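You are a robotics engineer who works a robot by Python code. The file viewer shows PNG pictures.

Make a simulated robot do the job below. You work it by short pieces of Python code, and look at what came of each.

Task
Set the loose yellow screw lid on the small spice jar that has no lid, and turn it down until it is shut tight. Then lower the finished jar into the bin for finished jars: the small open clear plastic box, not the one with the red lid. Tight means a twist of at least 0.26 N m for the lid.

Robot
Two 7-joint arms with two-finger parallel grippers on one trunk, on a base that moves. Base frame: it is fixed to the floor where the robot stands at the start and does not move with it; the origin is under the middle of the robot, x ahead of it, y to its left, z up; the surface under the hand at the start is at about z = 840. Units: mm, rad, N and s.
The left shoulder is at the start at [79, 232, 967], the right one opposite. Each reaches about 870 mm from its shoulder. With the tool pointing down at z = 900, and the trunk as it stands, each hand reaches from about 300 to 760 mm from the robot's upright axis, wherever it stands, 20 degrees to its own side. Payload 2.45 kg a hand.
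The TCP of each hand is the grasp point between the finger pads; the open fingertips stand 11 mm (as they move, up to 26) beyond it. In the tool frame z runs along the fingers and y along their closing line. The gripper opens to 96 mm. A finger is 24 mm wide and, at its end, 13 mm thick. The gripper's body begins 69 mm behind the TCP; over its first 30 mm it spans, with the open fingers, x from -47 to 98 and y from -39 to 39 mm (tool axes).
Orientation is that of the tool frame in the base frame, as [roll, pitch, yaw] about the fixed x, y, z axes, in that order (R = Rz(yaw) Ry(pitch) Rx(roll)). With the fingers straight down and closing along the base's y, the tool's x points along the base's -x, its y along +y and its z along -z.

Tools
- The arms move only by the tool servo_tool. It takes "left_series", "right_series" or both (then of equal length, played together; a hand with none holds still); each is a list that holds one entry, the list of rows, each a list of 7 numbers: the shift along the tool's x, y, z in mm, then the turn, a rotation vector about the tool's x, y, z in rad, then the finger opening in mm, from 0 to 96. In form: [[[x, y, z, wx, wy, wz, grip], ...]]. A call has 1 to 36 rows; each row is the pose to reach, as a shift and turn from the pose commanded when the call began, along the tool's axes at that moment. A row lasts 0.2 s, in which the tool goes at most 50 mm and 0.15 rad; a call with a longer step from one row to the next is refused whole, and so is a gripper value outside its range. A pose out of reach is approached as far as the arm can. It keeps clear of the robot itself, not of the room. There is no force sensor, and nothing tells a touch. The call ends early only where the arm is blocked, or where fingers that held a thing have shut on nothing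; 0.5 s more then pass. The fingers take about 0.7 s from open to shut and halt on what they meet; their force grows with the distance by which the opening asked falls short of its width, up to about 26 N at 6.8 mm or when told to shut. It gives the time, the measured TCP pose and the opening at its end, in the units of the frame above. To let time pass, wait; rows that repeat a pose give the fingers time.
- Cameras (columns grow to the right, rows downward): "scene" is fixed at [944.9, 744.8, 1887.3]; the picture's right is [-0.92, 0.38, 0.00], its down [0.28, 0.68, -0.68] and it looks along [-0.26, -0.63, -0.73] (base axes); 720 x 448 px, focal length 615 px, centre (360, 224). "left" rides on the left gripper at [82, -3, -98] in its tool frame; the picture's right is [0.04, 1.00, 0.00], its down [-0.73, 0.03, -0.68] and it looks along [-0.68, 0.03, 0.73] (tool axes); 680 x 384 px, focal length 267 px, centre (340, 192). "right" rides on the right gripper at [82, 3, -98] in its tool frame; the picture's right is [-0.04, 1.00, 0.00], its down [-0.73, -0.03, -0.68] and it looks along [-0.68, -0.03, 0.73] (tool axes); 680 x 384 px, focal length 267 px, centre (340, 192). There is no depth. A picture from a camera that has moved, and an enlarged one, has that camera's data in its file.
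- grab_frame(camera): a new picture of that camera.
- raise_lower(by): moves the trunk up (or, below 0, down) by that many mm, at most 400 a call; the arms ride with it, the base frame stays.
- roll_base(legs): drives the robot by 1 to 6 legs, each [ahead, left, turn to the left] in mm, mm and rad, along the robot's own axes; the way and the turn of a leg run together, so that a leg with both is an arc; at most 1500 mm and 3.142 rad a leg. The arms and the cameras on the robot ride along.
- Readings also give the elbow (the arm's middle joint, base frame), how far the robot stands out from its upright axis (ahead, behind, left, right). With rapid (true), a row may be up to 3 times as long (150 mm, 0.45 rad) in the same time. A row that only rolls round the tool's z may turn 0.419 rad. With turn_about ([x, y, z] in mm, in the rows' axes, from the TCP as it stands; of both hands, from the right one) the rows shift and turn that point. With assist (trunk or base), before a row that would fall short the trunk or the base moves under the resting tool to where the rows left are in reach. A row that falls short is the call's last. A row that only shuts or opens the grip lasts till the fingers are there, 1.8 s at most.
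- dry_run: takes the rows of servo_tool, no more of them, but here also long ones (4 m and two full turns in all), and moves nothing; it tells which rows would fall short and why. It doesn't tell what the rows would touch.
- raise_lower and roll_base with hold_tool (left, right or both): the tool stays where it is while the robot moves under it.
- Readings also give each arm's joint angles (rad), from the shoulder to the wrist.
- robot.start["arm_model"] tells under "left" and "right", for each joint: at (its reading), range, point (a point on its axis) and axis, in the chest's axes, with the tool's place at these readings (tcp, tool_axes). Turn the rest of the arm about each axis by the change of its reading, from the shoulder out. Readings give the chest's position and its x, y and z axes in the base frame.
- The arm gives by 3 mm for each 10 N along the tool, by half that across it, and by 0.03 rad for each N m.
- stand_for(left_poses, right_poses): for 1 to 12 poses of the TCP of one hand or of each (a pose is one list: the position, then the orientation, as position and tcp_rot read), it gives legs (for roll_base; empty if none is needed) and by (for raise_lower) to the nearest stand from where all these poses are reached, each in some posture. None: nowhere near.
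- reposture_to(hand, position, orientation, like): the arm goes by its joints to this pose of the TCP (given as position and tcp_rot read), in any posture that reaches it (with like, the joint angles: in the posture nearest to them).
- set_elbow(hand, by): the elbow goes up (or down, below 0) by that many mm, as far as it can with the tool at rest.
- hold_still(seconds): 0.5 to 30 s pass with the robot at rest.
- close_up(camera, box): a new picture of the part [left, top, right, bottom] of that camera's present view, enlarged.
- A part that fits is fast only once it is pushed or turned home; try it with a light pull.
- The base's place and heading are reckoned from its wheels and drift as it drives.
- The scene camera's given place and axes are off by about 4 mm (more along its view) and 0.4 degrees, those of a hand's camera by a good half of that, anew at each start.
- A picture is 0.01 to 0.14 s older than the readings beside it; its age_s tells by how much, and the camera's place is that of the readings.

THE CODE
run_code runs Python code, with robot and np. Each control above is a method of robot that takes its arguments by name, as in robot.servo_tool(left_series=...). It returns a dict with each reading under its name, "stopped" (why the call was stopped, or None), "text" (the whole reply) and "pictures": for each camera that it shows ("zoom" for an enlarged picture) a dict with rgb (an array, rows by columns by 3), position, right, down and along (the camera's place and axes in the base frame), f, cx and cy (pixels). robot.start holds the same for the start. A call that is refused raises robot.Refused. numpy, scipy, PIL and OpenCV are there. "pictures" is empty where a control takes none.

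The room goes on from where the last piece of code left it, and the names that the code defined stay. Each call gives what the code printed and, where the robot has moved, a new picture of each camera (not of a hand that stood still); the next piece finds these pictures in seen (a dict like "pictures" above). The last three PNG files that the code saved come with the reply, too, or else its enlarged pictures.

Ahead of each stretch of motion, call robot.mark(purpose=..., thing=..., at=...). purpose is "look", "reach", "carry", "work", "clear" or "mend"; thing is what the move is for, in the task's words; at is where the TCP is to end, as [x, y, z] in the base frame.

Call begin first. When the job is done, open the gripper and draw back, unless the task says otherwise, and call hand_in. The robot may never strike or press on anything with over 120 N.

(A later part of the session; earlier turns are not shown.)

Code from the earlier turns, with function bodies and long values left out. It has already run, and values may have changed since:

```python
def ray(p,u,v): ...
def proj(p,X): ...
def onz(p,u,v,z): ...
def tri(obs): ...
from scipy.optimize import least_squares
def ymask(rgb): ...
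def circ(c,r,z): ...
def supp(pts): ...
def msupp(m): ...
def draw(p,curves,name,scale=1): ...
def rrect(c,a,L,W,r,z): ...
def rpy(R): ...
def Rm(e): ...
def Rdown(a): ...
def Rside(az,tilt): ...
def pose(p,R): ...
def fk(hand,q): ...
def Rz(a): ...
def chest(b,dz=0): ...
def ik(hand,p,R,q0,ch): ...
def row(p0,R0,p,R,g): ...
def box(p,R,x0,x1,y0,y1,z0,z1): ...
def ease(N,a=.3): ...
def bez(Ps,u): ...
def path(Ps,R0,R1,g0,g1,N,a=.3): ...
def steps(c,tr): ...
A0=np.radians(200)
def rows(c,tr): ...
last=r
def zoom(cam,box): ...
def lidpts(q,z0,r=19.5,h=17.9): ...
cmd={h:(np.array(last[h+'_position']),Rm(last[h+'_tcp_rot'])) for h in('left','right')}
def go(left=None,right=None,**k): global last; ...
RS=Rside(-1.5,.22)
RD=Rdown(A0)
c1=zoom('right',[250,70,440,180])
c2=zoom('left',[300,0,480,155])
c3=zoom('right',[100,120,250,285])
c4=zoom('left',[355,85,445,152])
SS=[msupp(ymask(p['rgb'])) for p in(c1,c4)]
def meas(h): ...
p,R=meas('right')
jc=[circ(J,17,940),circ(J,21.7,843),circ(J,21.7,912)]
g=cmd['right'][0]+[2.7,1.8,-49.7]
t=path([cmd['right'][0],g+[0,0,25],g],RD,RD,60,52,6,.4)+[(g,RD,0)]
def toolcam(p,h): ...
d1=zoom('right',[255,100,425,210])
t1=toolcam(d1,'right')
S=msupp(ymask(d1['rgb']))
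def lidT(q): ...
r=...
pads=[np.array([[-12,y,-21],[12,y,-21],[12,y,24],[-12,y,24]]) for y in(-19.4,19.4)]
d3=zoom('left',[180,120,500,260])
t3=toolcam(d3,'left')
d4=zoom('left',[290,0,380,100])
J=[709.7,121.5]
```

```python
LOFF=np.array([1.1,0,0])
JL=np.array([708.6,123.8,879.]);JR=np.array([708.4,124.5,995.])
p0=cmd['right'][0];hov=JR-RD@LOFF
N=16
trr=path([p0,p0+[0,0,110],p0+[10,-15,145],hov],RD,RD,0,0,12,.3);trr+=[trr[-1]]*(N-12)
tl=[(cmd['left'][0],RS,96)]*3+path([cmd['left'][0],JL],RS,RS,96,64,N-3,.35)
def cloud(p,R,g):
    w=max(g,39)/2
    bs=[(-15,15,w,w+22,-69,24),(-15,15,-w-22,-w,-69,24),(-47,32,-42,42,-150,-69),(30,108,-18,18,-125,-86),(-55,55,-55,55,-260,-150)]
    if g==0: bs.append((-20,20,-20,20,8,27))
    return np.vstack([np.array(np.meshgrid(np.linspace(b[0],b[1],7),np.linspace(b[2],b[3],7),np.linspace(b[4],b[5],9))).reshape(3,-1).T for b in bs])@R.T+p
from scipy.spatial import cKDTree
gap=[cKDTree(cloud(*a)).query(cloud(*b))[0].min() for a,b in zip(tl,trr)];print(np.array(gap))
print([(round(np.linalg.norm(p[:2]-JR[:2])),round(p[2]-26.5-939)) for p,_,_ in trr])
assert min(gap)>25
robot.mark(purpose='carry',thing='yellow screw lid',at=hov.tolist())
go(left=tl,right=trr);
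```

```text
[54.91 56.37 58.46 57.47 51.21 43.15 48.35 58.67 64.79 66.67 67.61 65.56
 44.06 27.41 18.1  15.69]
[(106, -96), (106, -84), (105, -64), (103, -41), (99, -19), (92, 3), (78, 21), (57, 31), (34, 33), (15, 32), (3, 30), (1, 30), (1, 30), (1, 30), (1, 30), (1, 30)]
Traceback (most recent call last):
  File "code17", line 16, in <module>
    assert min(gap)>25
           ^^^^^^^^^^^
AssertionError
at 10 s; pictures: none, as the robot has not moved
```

```python
print([round(cKDTree(cloud(JL,RS,43)).query(cloud(np.r_[JR[:2],948],Rdown(a),0))[0].min()) for a in np.arange(0,6.3,.3)])
robot.mark(purpose='carry',thing='yellow screw lid',at=hov.tolist())
go(left=tl,right=trr);
```

```text
[17, 16, 16, 16, 20, 21, 22, 19, 16, 16, 16, 17, 16, 13, 13, 15, 19, 15, 13, 13, 16]
time_s: 13.8
left_position: [707.0, 122.1, 878.3]
left_tcp_rot: [3.135, -1.354, -1.49]
left_grip_width: 63.8
left_joint angles: [1.984, 0.661, -1.855, 1.644, 0.021, 0.527, -1.632]
left_elbow: [485.3, 561.1, 994.5]
right_position: [709.3, 124.7, 995.6]
right_tcp_rot: [-3.141, -0.001, -2.793]
right_grip_width: 38.8
right_joint angles: [2.342, 0.145, -1.639, 1.072, -1.154, 1.794, -2.527]
right_elbow: [503.0, -116.4, 1123.4]
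left joints allow a turn about the tool's z of: [2.094, -5.236]
right joints allow a turn about the tool's z of: [5.934, -0.524]
trunk travel left (down, up): [-140.0, 427.0]
robot x, y, heading: [115.5, 138.2, 0.006]
stands out: [644.0, 303.0, 497.0, 322.0]
chest position: [183.7, 138.9, 970.6]
chest axes: [[0.9563, 0.003, -0.2924], [-0.0035, 1.0, -0.0011], [0.2924, 0.002, 0.9563]] 
stopped None
left err [-1.6 -1.7 -0.7] [-3.3   1.18  3.56] mrad
right err [-0.13 -0.18  0.6 ] [-0.9   0.74 -0.47] mrad
at 14 s; pictures: scene, right, left
```

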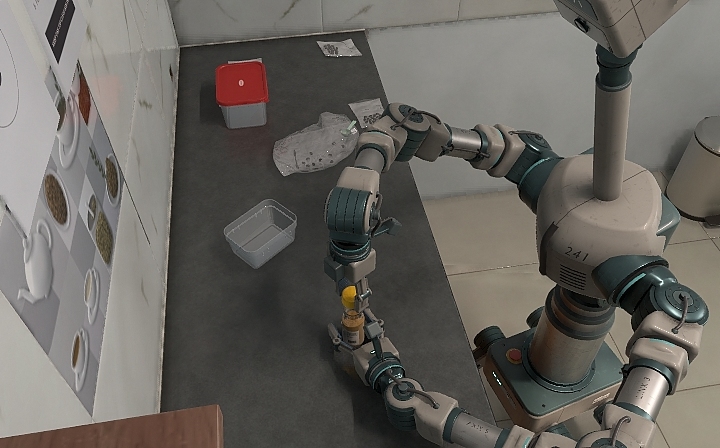

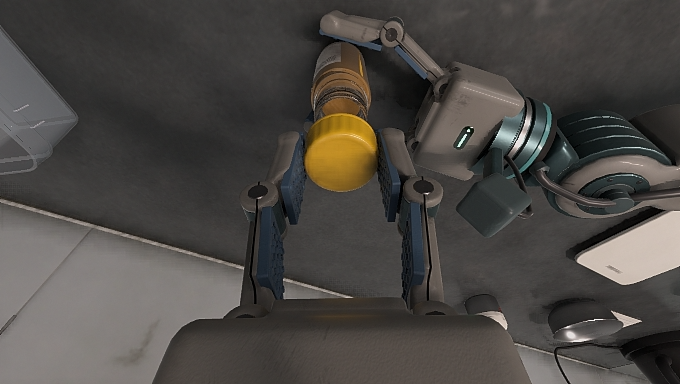

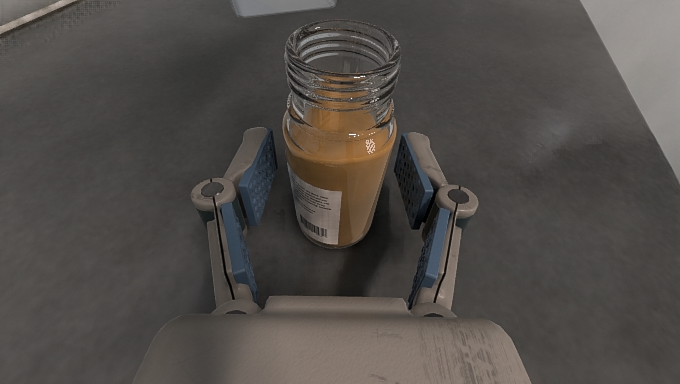

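```python
e1=zoom('left',[240,0,440,140]);e2=zoom('left',[200,0,480,260]);e3=zoom('right',[270,25,410,150])
J=[708.6,123]
draw(e1,[circ(J,16.5,939)],'a0.png',2)
draw(e2,[circ(J,21.7,844),circ(J,21.7,880),circ(J,21.7,906)],'a1.png',2)
J=[706,123.5]
draw(e3,[circ(J,16.5,939),circ(J,21.7,844),circ(J,21.7,906)],'a2.png',2)
```

```text
at 14 s; pictures: a0.png, a1.png, a2.png
```

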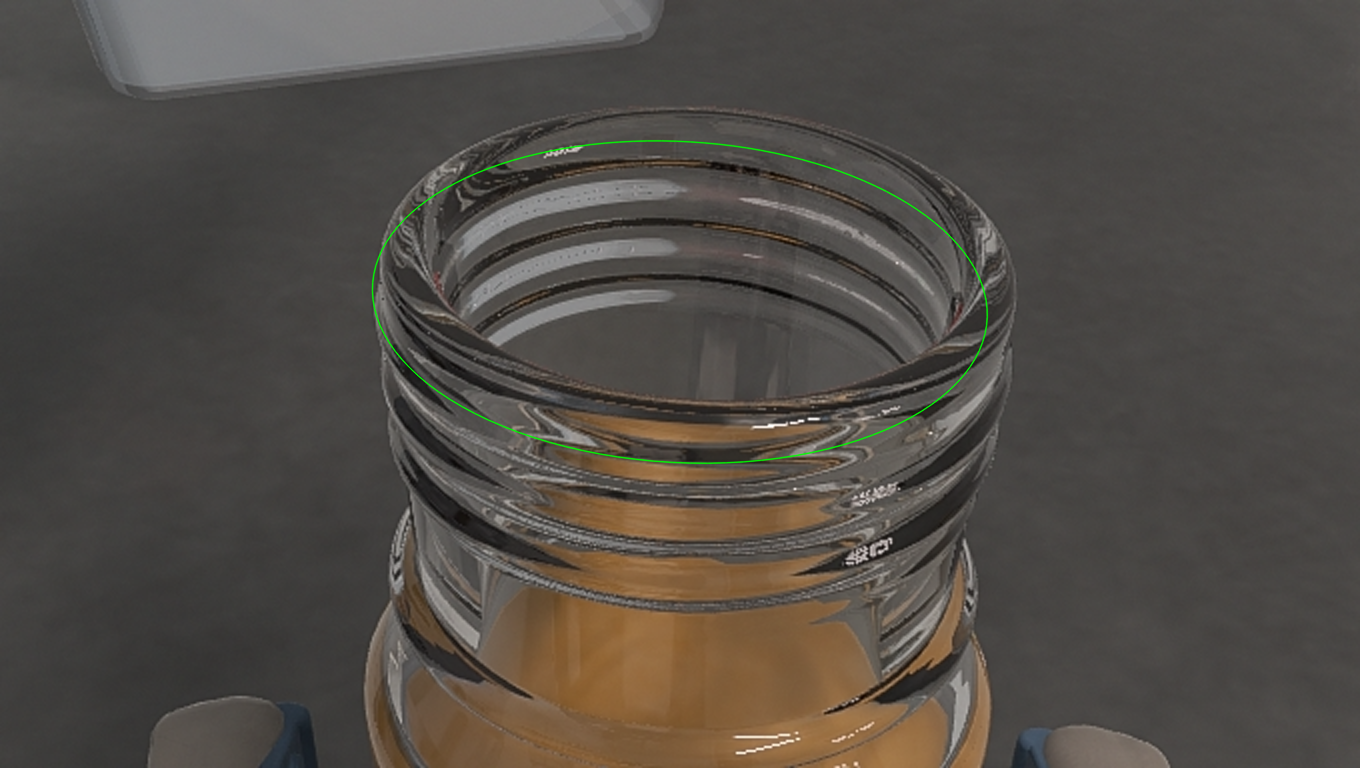

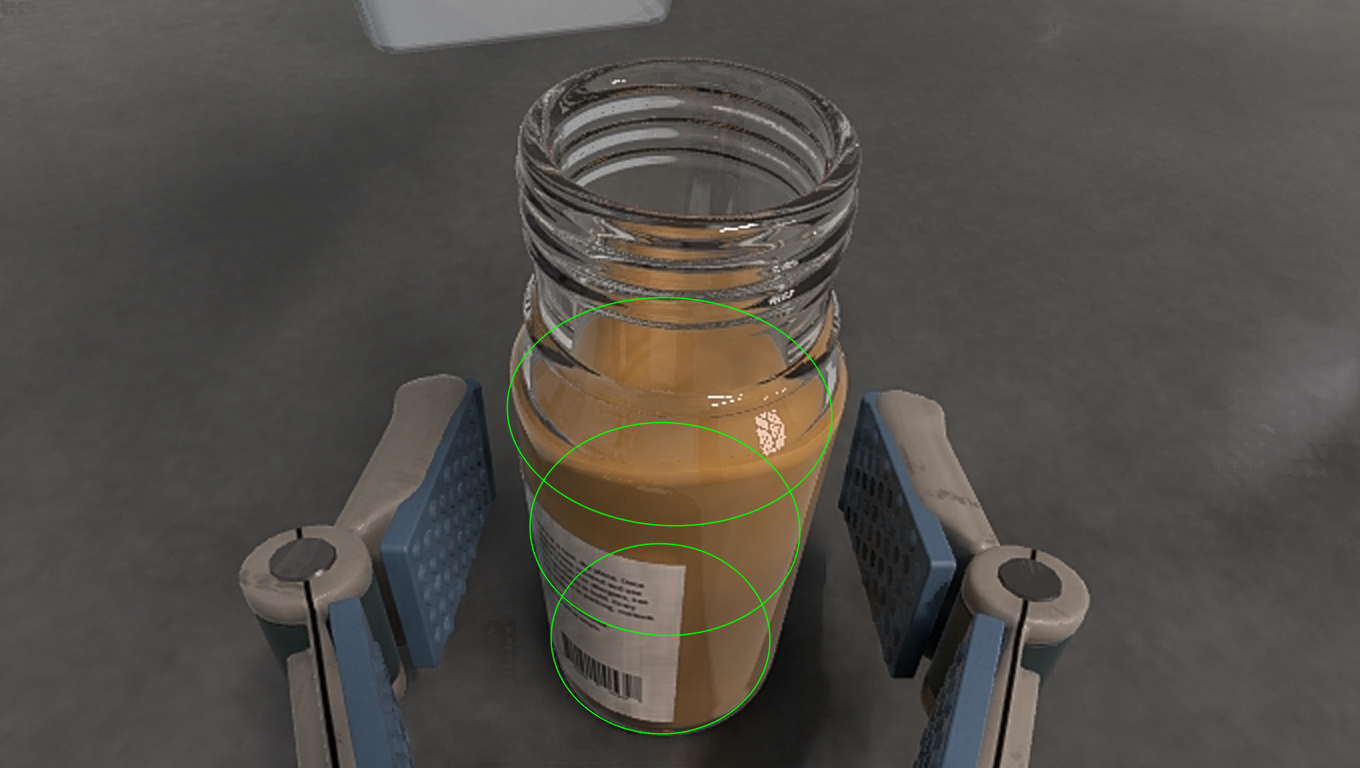

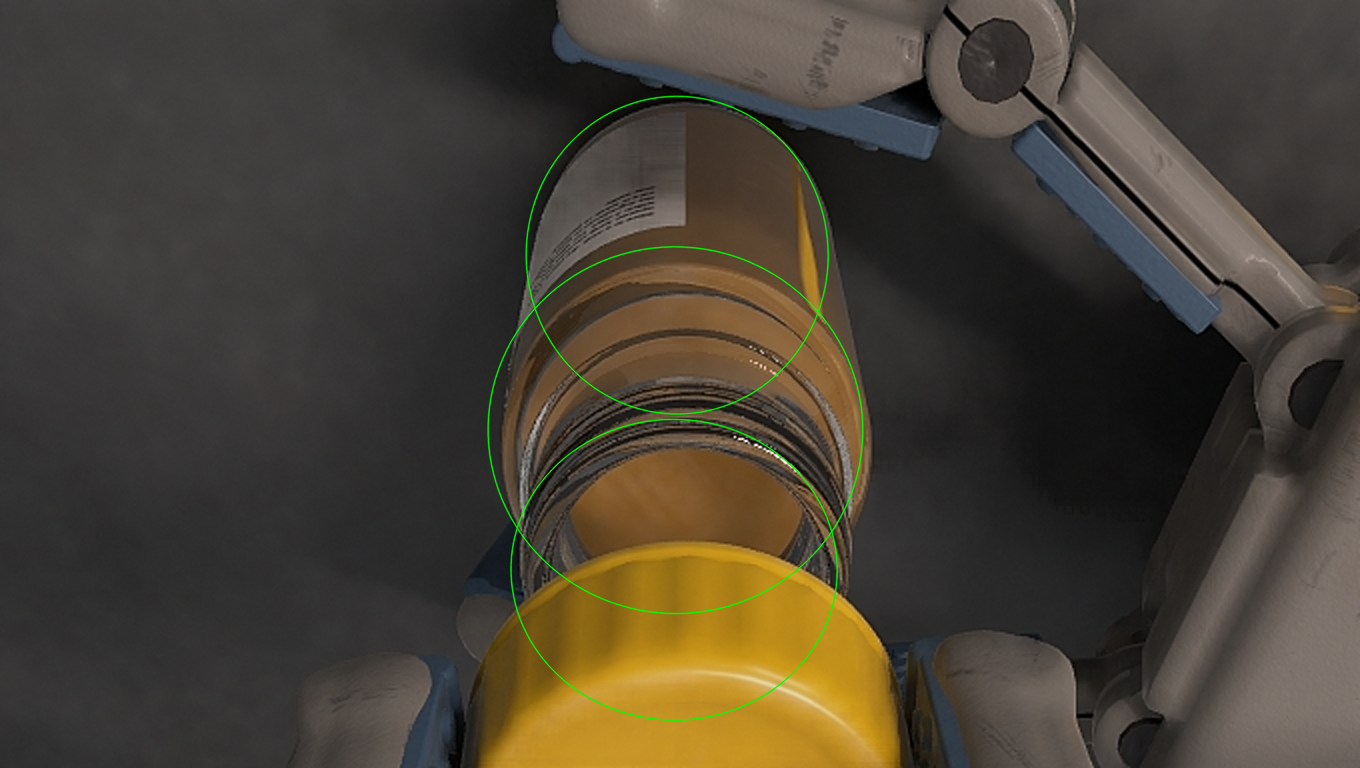

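```python
p0=cmd['right'][0];p1=p0+[-0.5,0,-22]
trr=path([p0,p1],RD,RD,0,0,6,.4)
pl=cmd['left'][0]+[-.3,0,0]
tl=[(pl,RS,g) for g in(57,51,46,42,36,0)]
robot.mark(purpose='carry',thing='yellow screw lid',at=p1.tolist())
go(left=tl,right=trr)
e1=zoom('left',[240,0,440,140]);e3=zoom('right',[270,45,410,195]);e4=zoom('scene',[315,280,395,355])
for i,z in enumerate((e1,e3,e4)): draw(z,[],f'a{i}.png',2)
```

```text
time_s: 15.3
left_position: [707.3, 122.4, 880.6]
left_tcp_rot: [3.134, -1.354, -1.492]
left_grip_width: 41.6
left_joint angles: [1.99, 0.66, -1.857, 1.646, 0.019, 0.525, -1.625]
left_elbow: [483.8, 559.1, 996.3]
right_position: [709.2, 124.6, 974.3]
right_tcp_rot: [-3.141, -0.001, -2.793]
right_grip_width: 38.8
right_joint angles: [2.313, 0.164, -1.646, 1.124, -1.169, 1.758, -2.505]
right_elbow: [508.0, -116.9, 1113.8]
left joints allow a turn about the tool's z of: [2.094, -5.236]
right joints allow a turn about the tool's z of: [5.934, -0.524]
trunk travel left (down, up): [-140.0, 427.0]
robot x, y, heading: [115.4, 138.2, 0.006]
stands out: [643.0, 303.0, 497.0, 328.0]
chest position: [183.5, 138.7, 970.7]
chest axes: [[0.9564, 0.003, -0.2921], [-0.0034, 1.0, -0.0009], [0.2921, 0.0018, 0.9564]] 
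stopped None
left err [-1.  -1.4  1.6] [-3.32  1.4   0.59] mrad
right err [ 0.27 -0.28  1.3 ] [-0.9   0.74 -0.47] mrad
at 15 s; pictures: scene, right, left, a0.png, a1.png, a2.png
```

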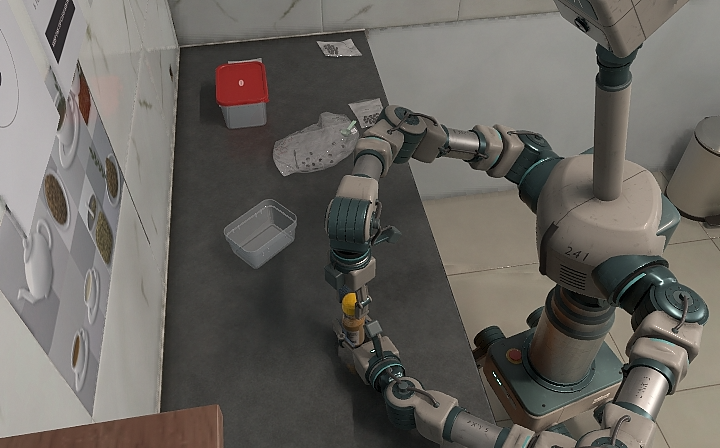

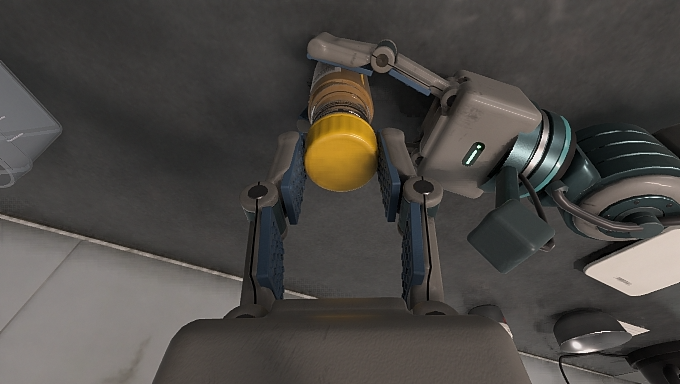

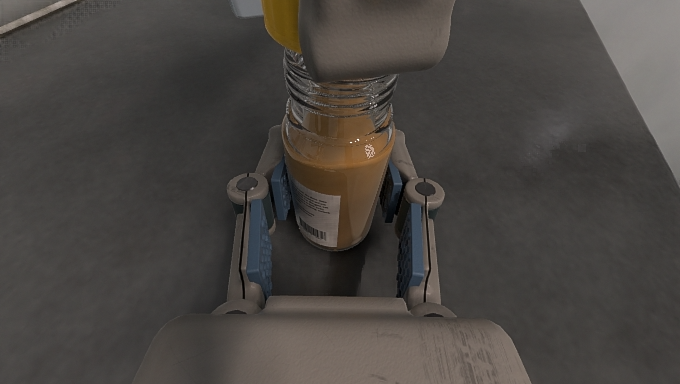

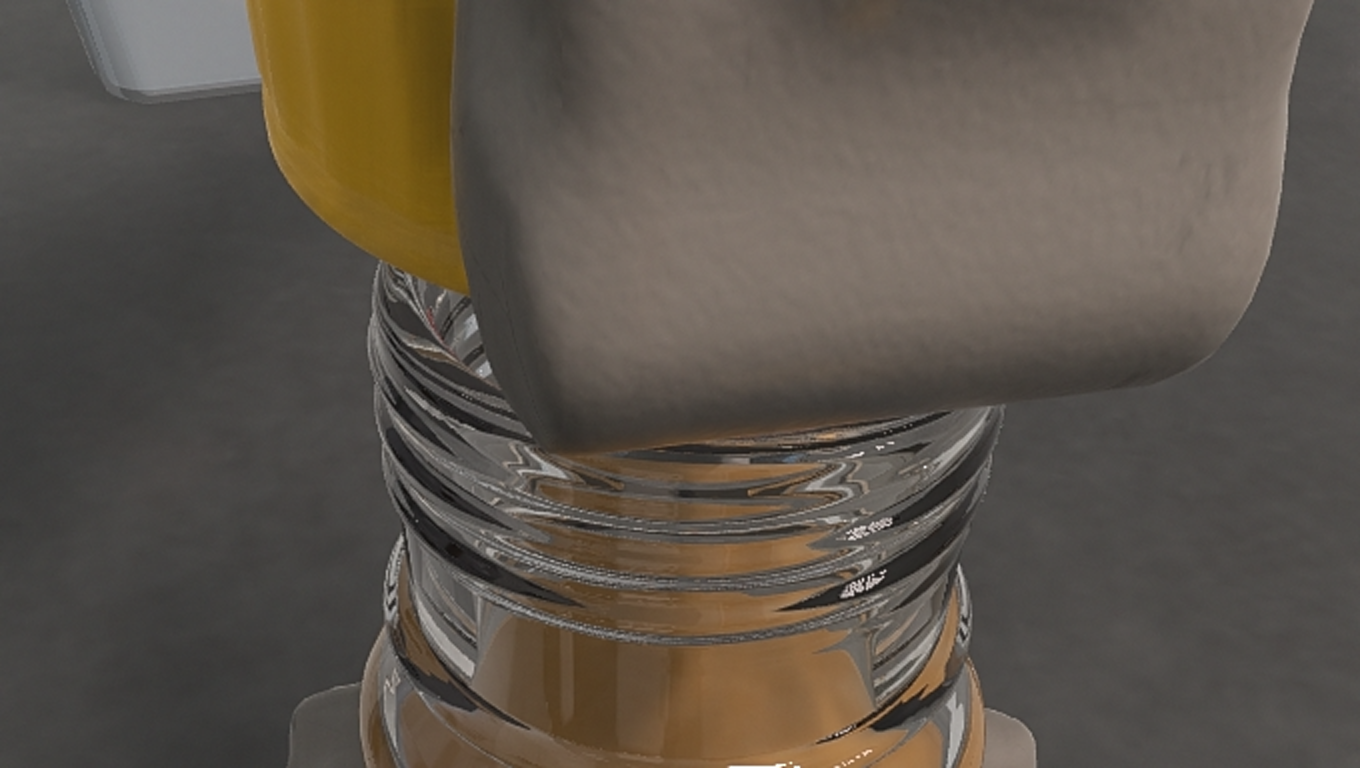

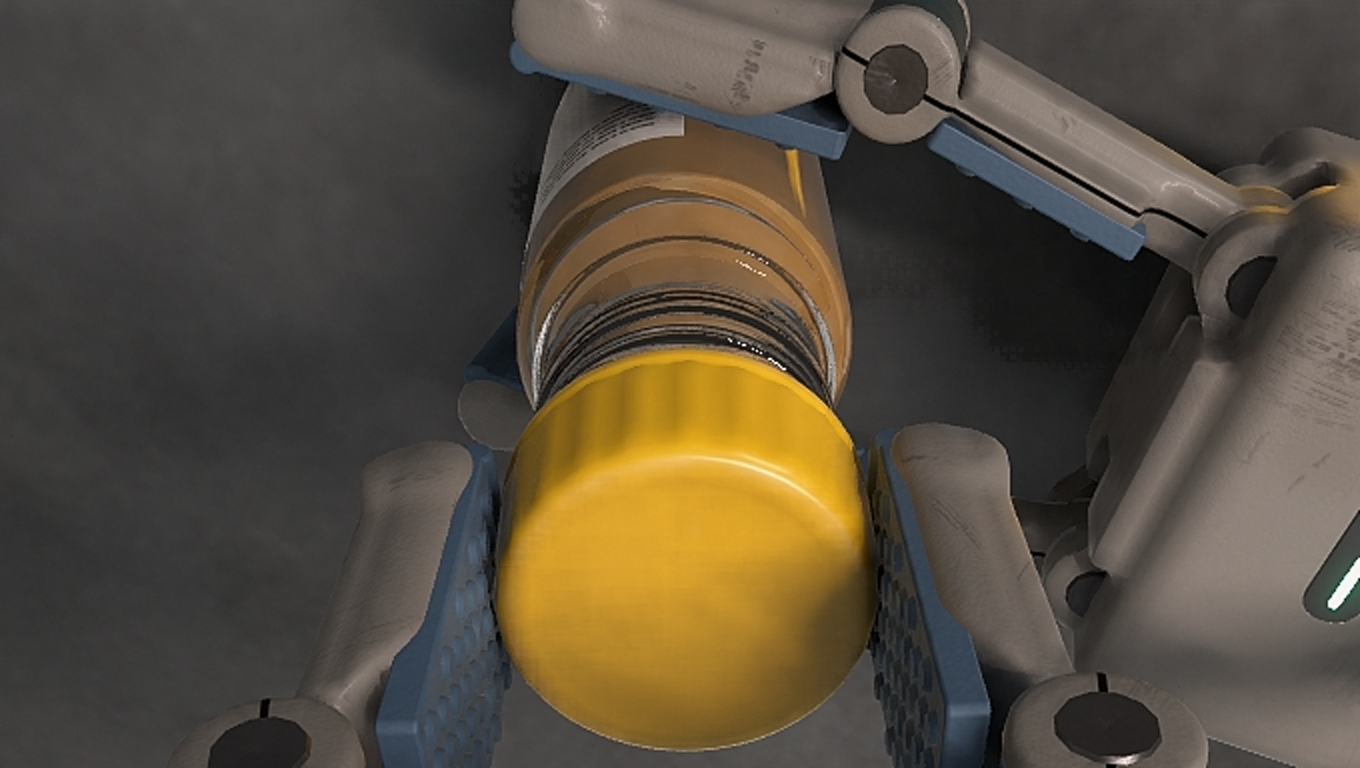

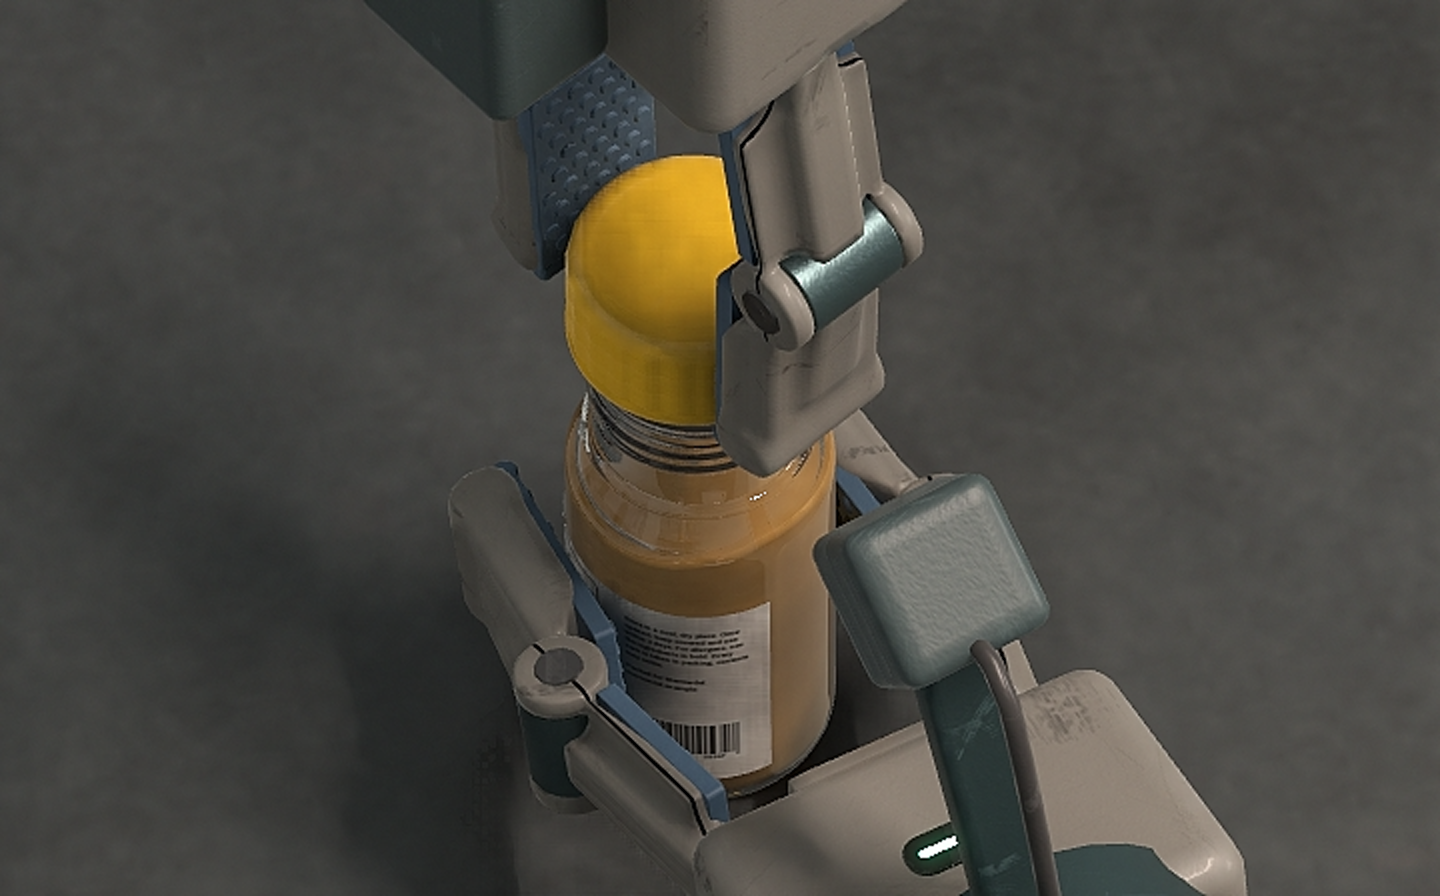

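```python
th2=np.linspace(0,2*np.pi,1500)
def dcirc(p,c,r,z,pts):
    q=proj(p,np.c_[c[0]+r*np.cos(th2),c[1]+r*np.sin(th2),np.full_like(th2,z)])*2
    return cKDTree(q).query(np.array(pts,float))[0]
lp=[(268,135),(283,175),(320,218),(380,260),(465,293)]
for z in(946.5,948,949.5):
    for rr in(19.3,19.6):
        r=least_squares(lambda c:dcirc(e1,c,rr,z,lp),[708,124],diff_step=1e-4);print('lid',z,rr,r.x,r.fun)
for z in(938,939.5):
    a=onz(e1,368/2,325/2,z);b=onz(e1,1012/2,350/2,z);print('neck',(a+b)/2,np.linalg.norm(a-b))
a=onz(e1,385/2,600/2,919);b=onz(e1,972/2,622/2,919);print('ring',(a+b)/2,np.linalg.norm(a-b))
a=onz(e1,359/2,715/2,911);b=onz(e1,986/2,738/2,911);print('shoulder',(a+b)/2,np.linalg.norm(a-b))
# scene
a=onz(e4,564/2,460/2,910);b=onz(e4,836/2,460/2,910);Js=(a+b)/2;print(Js,np.linalg.norm(a-b))
draw(e4,[circ(Js,21.7,910),circ(Js,21.7,843),circ(Js,19.6,946),circ(Js,19.2,962.5)],'a0.png',2)
e2=zoom('left',[200,0,480,260]);J=[708.3,124]
draw(e2,[circ(J,21.7,844),circ(J,21.7,911),circ(J,19.5,948)],'a1.png',2)
```

```text
lid 946.5 19.3 [711.22 116.34] [1.98 1.57 2.09 0.89 1.66]
lid 946.5 19.6 [710.98 116.14] [1.74 1.38 1.86 0.91 1.26]
lid 948 19.3 [710.25 119.33] [1.37 1.05 1.33 1.01 0.92]
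lid 948 19.6 [710.01 119.12] [1.16 0.82 1.02 1.15 0.62]
lid 949.5 19.3 [709.27 122.35] [0.84 0.5  0.71 1.02 0.76]
lid 949.5 19.6 [709.05 122.12] [0.45 0.5  0.45 1.14 1.02]
neck [707.81 121.66 938.  ] 35.74127748749659
neck [707.67 124.33 939.5 ] 34.52833820624663
ring [707.75 121.12 919.  ] 38.956671895976015
shoulder [707.64 123.49 911.  ] 43.84500485271483
[702.88 126.09 910.  ] 43.208394025270316
at 15 s; pictures: a0.png, a1.png
```

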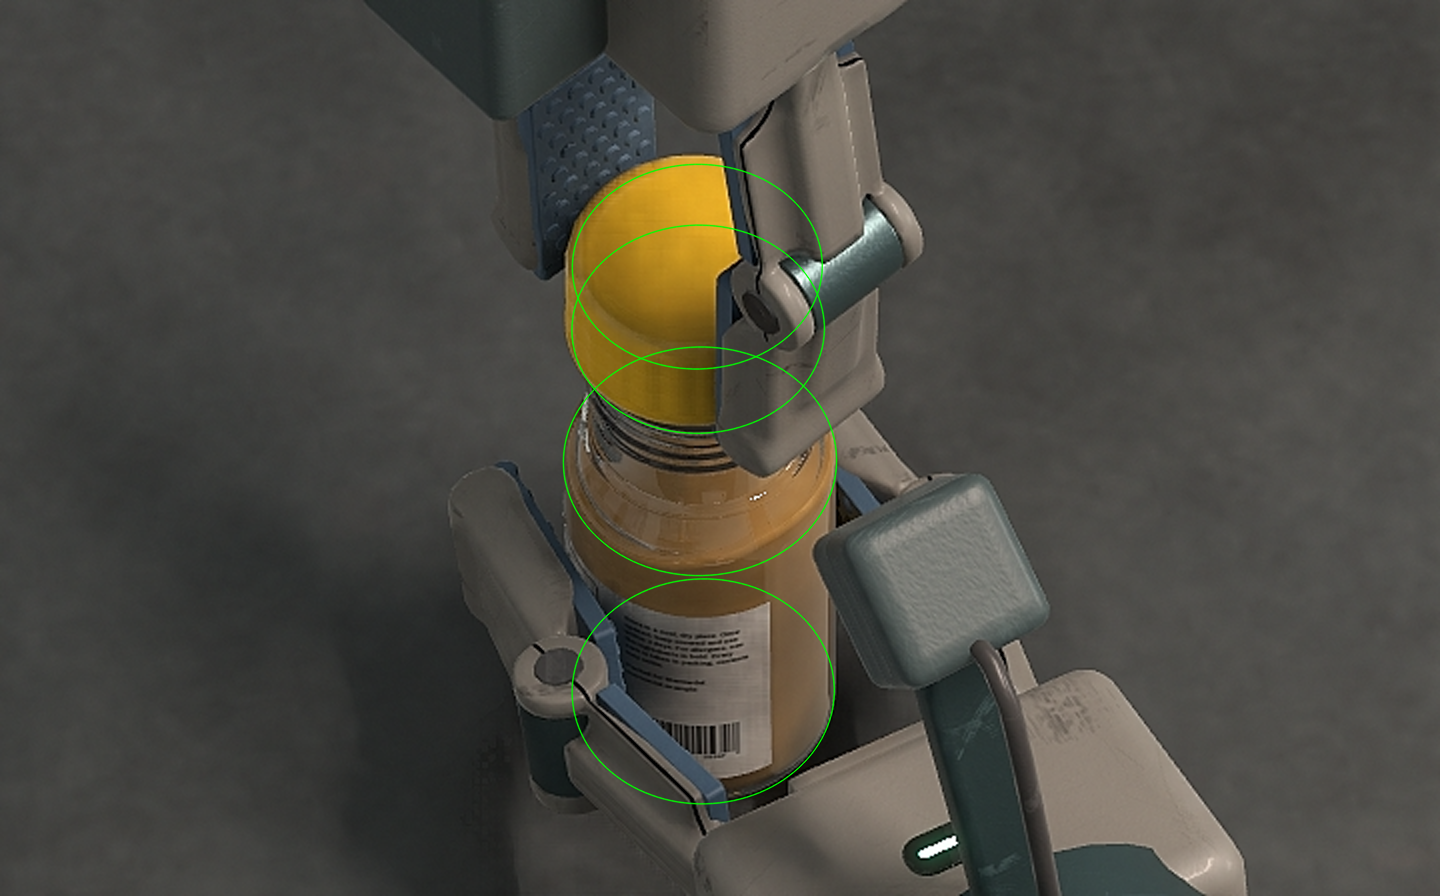

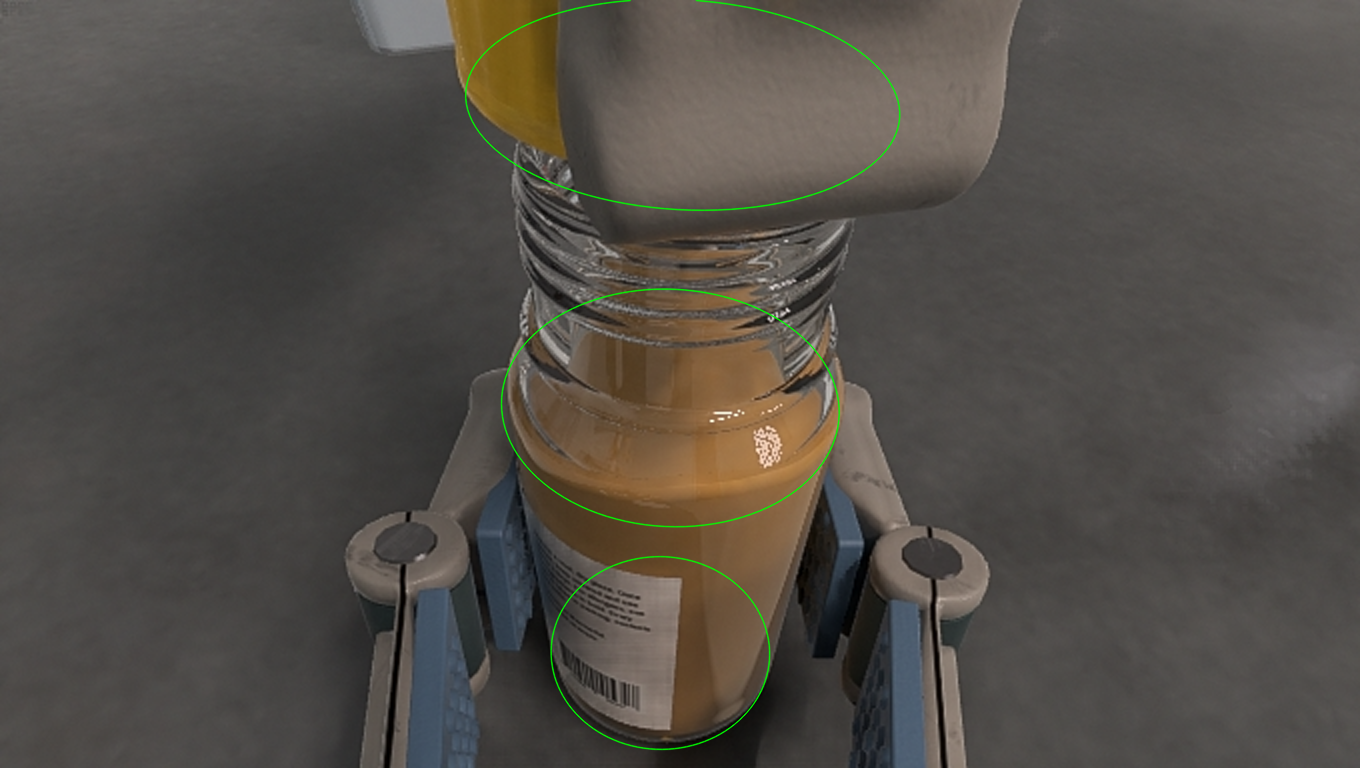

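```python
p0=cmd['right'][0];dx=RD[:,0]*1.0;p1=p0+dx+[0,0,-21.5]
trr=path([p0,p0+dx*1.3+[0,0,-3],p0+dx+[0,0,-8],p1],RD,RD,0,0,8,.4)
robot.mark(purpose='carry',thing='yellow screw lid',at=p1.tolist())
go(right=trr)
def look():
    a=zoom('left',[200,0,480,260]);b=zoom('right',[270,45,410,195]);c=zoom('scene',[315,280,395,355])
    for i,z in enumerate((a,b,c)): draw(z,[],f'a{i}.png',2)
    return a,b,c
f0=look()
print(f0[1]['position']-e3['position'])
```

```text
time_s: 17.1
left_position: [706.9, 122.3, 880.6]
left_tcp_rot: [-3.139, -1.351, -1.5]
left_grip_width: 41.6
left_joint angles: [1.986, 0.66, -1.857, 1.644, 0.017, 0.525, -1.628]
left_elbow: [481.0, 555.9, 995.3]
right_position: [706.2, 122.4, 954.1]
right_tcp_rot: [3.14, 0.004, -2.793]
right_grip_width: 38.8
right_joint angles: [2.3, 0.185, -1.681, 1.182, -1.164, 1.703, -2.485]
right_elbow: [506.2, -129.1, 1110.7]
right joints allow a turn about the tool's z of: [5.76, -0.524]
trunk travel left (down, up): [-140.0, 427.0]
robot x, y, heading: [115.5, 138.2, 0.006]
stands out: [641.0, 303.0, 497.0, 337.0]
chest position: [183.5, 139.2, 970.0]
chest axes: [[0.9568, 0.0031, -0.2909], [-0.0035, 1.0, -0.0009], [0.2908, 0.0018, 0.9568]] 
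stopped None
left err [-1.4 -1.5  1.6] [-0.16 -0.58  2.53] mrad
right err [-1.79 -2.13  2.6 ] [ 2.86 -3.21 -0.47] mrad
[ -2.9  -0.1 -19.6]
at 17 s; pictures: scene, right, a0.png, a1.png, a2.png
```

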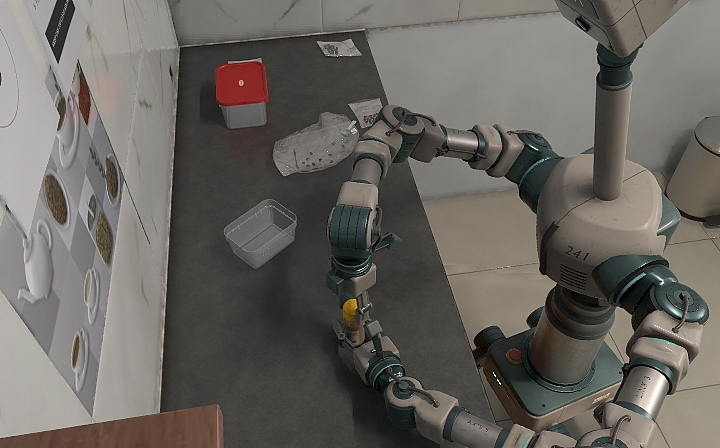

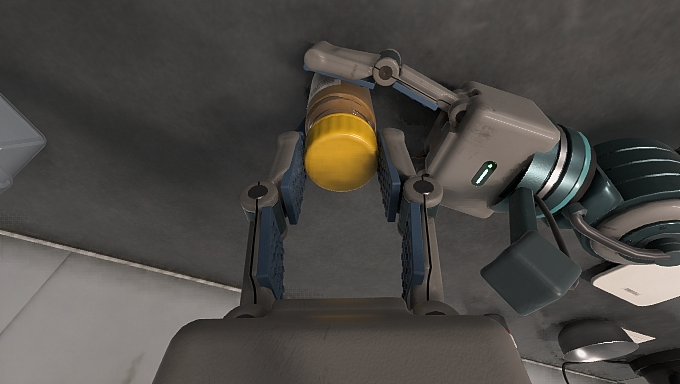

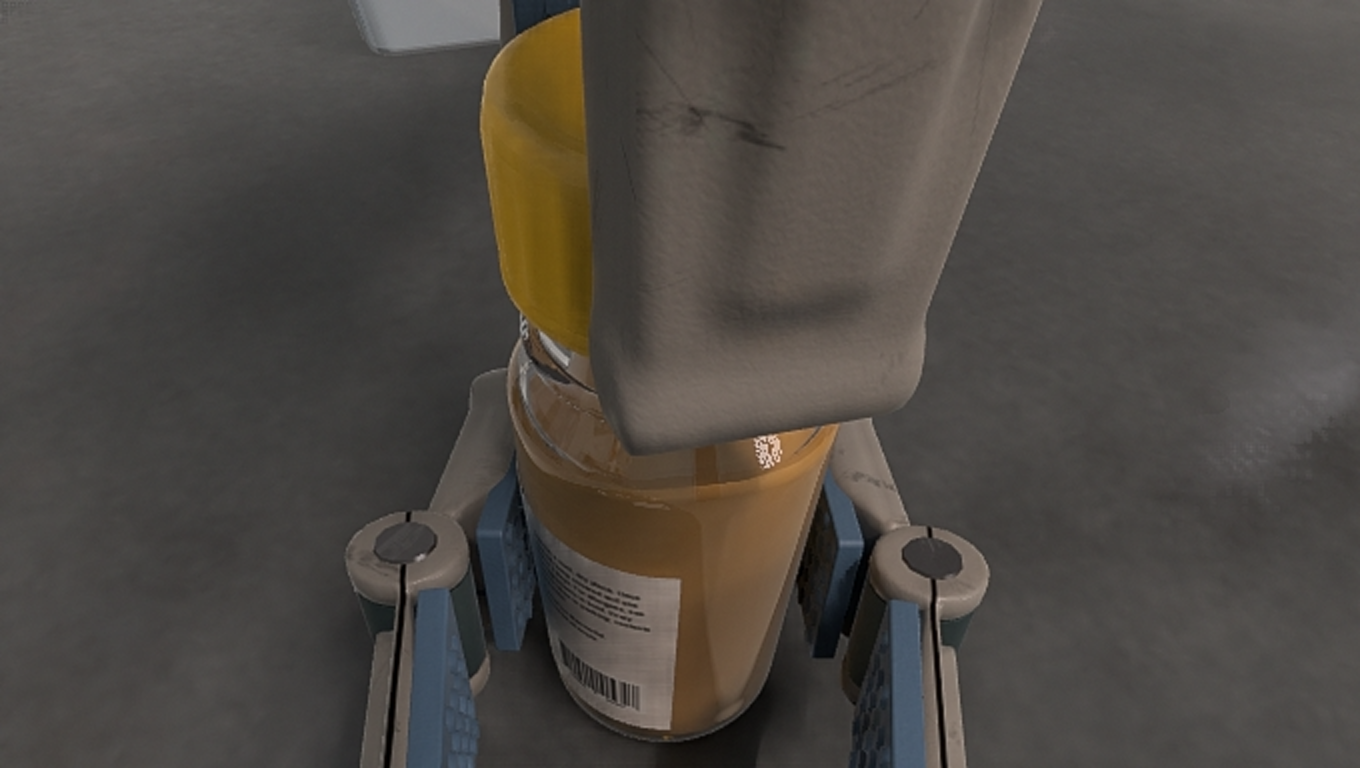

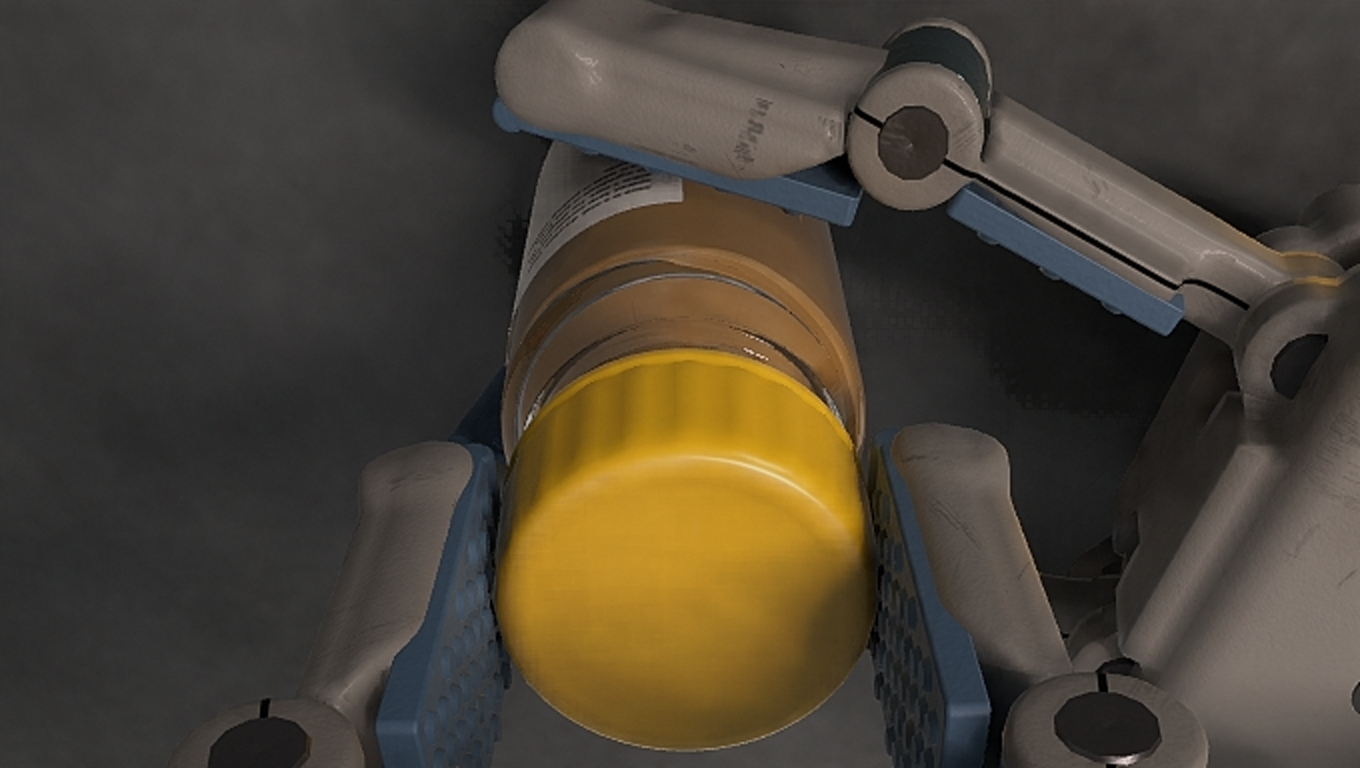

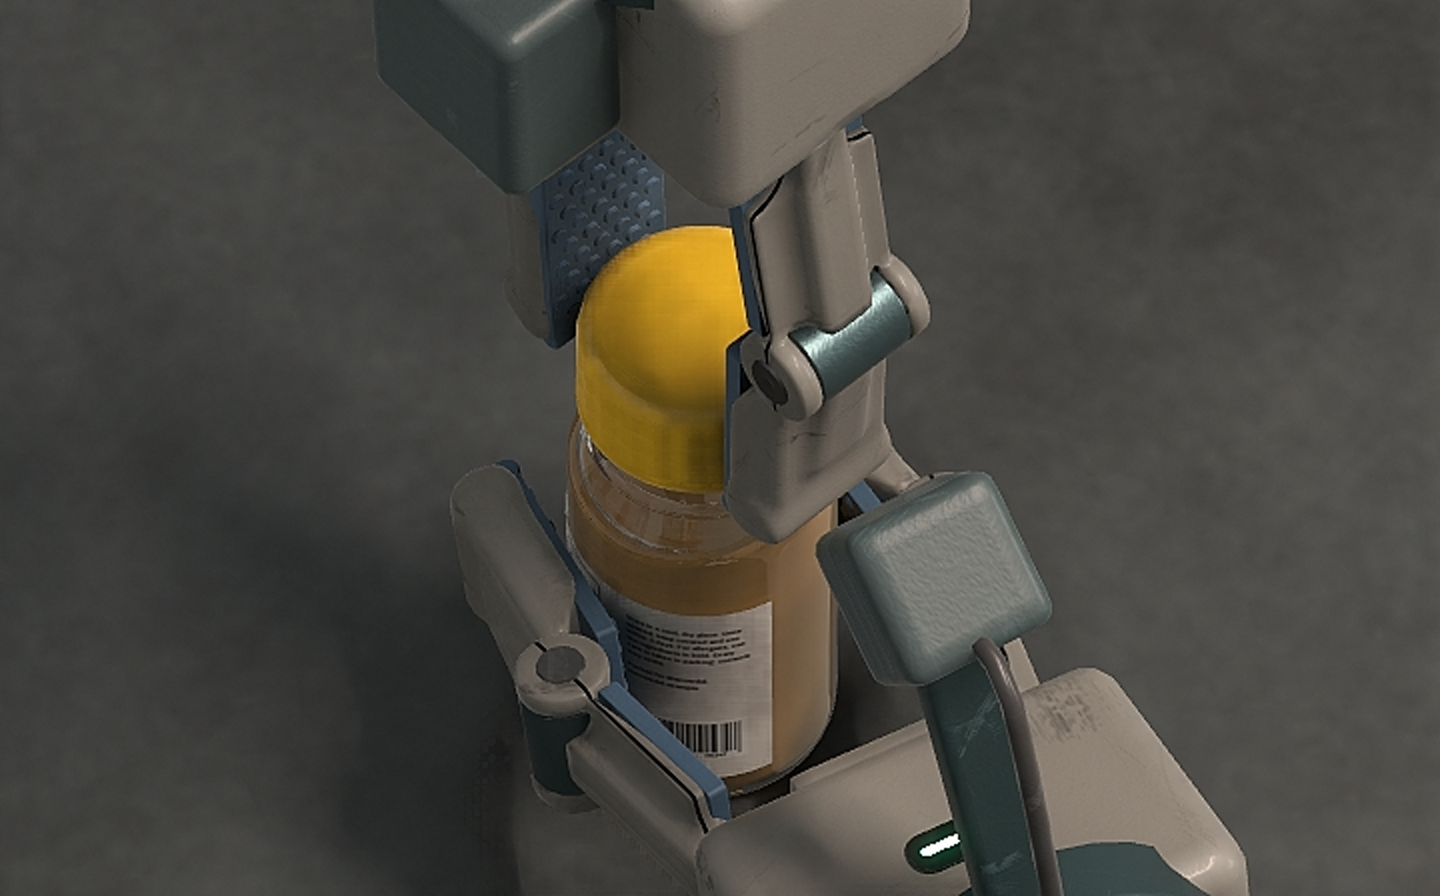

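```python
LOFF=np.array([.8,0,0]);AX=cmd['right'][0]+RD@LOFF;turned=0.
def screwpose(a): 
    R=Rdown(A0-a);return (AX-R@LOFF+[0,0,-3.2*a/(2*np.pi)],R,0)
def screw(to,N,a=.25):
    global turned
    t=[screwpose(turned+(to-turned)*u) for u in ease(N,a)]
    print(steps(cmd['right'],t))
    robot.mark(purpose='work',thing='yellow screw lid',at=t[-1][0].tolist())
    go(right=t);turned=to
screw(3.6,30,.12)
f1=look()
```

```text
(np.float64(0.12633082342491164), 0.13328028102313771)
time_s: 23.4
left_position: [707.0, 122.2, 880.6]
left_tcp_rot: [-3.137, -1.348, -1.502]
left_grip_width: 41.6
left_joint angles: [1.988, 0.656, -1.862, 1.639, 0.016, 0.529, -1.625]
left_elbow: [484.0, 556.4, 996.0]
right_position: [704.7, 122.8, 953.7]
right_tcp_rot: [3.136, -0.005, -0.108]
right_grip_width: 38.8
right_joint angles: [2.559, 0.089, -2.159, 1.19, -0.745, 1.459, 0.944]
right_elbow: [468.3, -100.0, 1180.4]
right joints allow a turn about the tool's z of: [2.269, -4.014]
trunk travel left (down, up): [-140.0, 427.0]
robot x, y, heading: [115.4, 138.2, 0.006]
stands out: [696.0, 303.0, 496.0, 317.0]
chest position: [182.0, 138.8, 971.3]
chest axes: [[0.9572, 0.003, -0.2892], [-0.0034, 1.0, -0.001], [0.2892, 0.002, 0.9573]] 
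stopped None
left err [-1.3 -1.6  1.6] [ 2.86 -0.81  2.48] mrad
right err [-1.75 -1.55  4.03] [-6.1  -4.36  1.33] mrad
at 23 s; pictures: scene, right, a0.png, a1.png, a2.png
```

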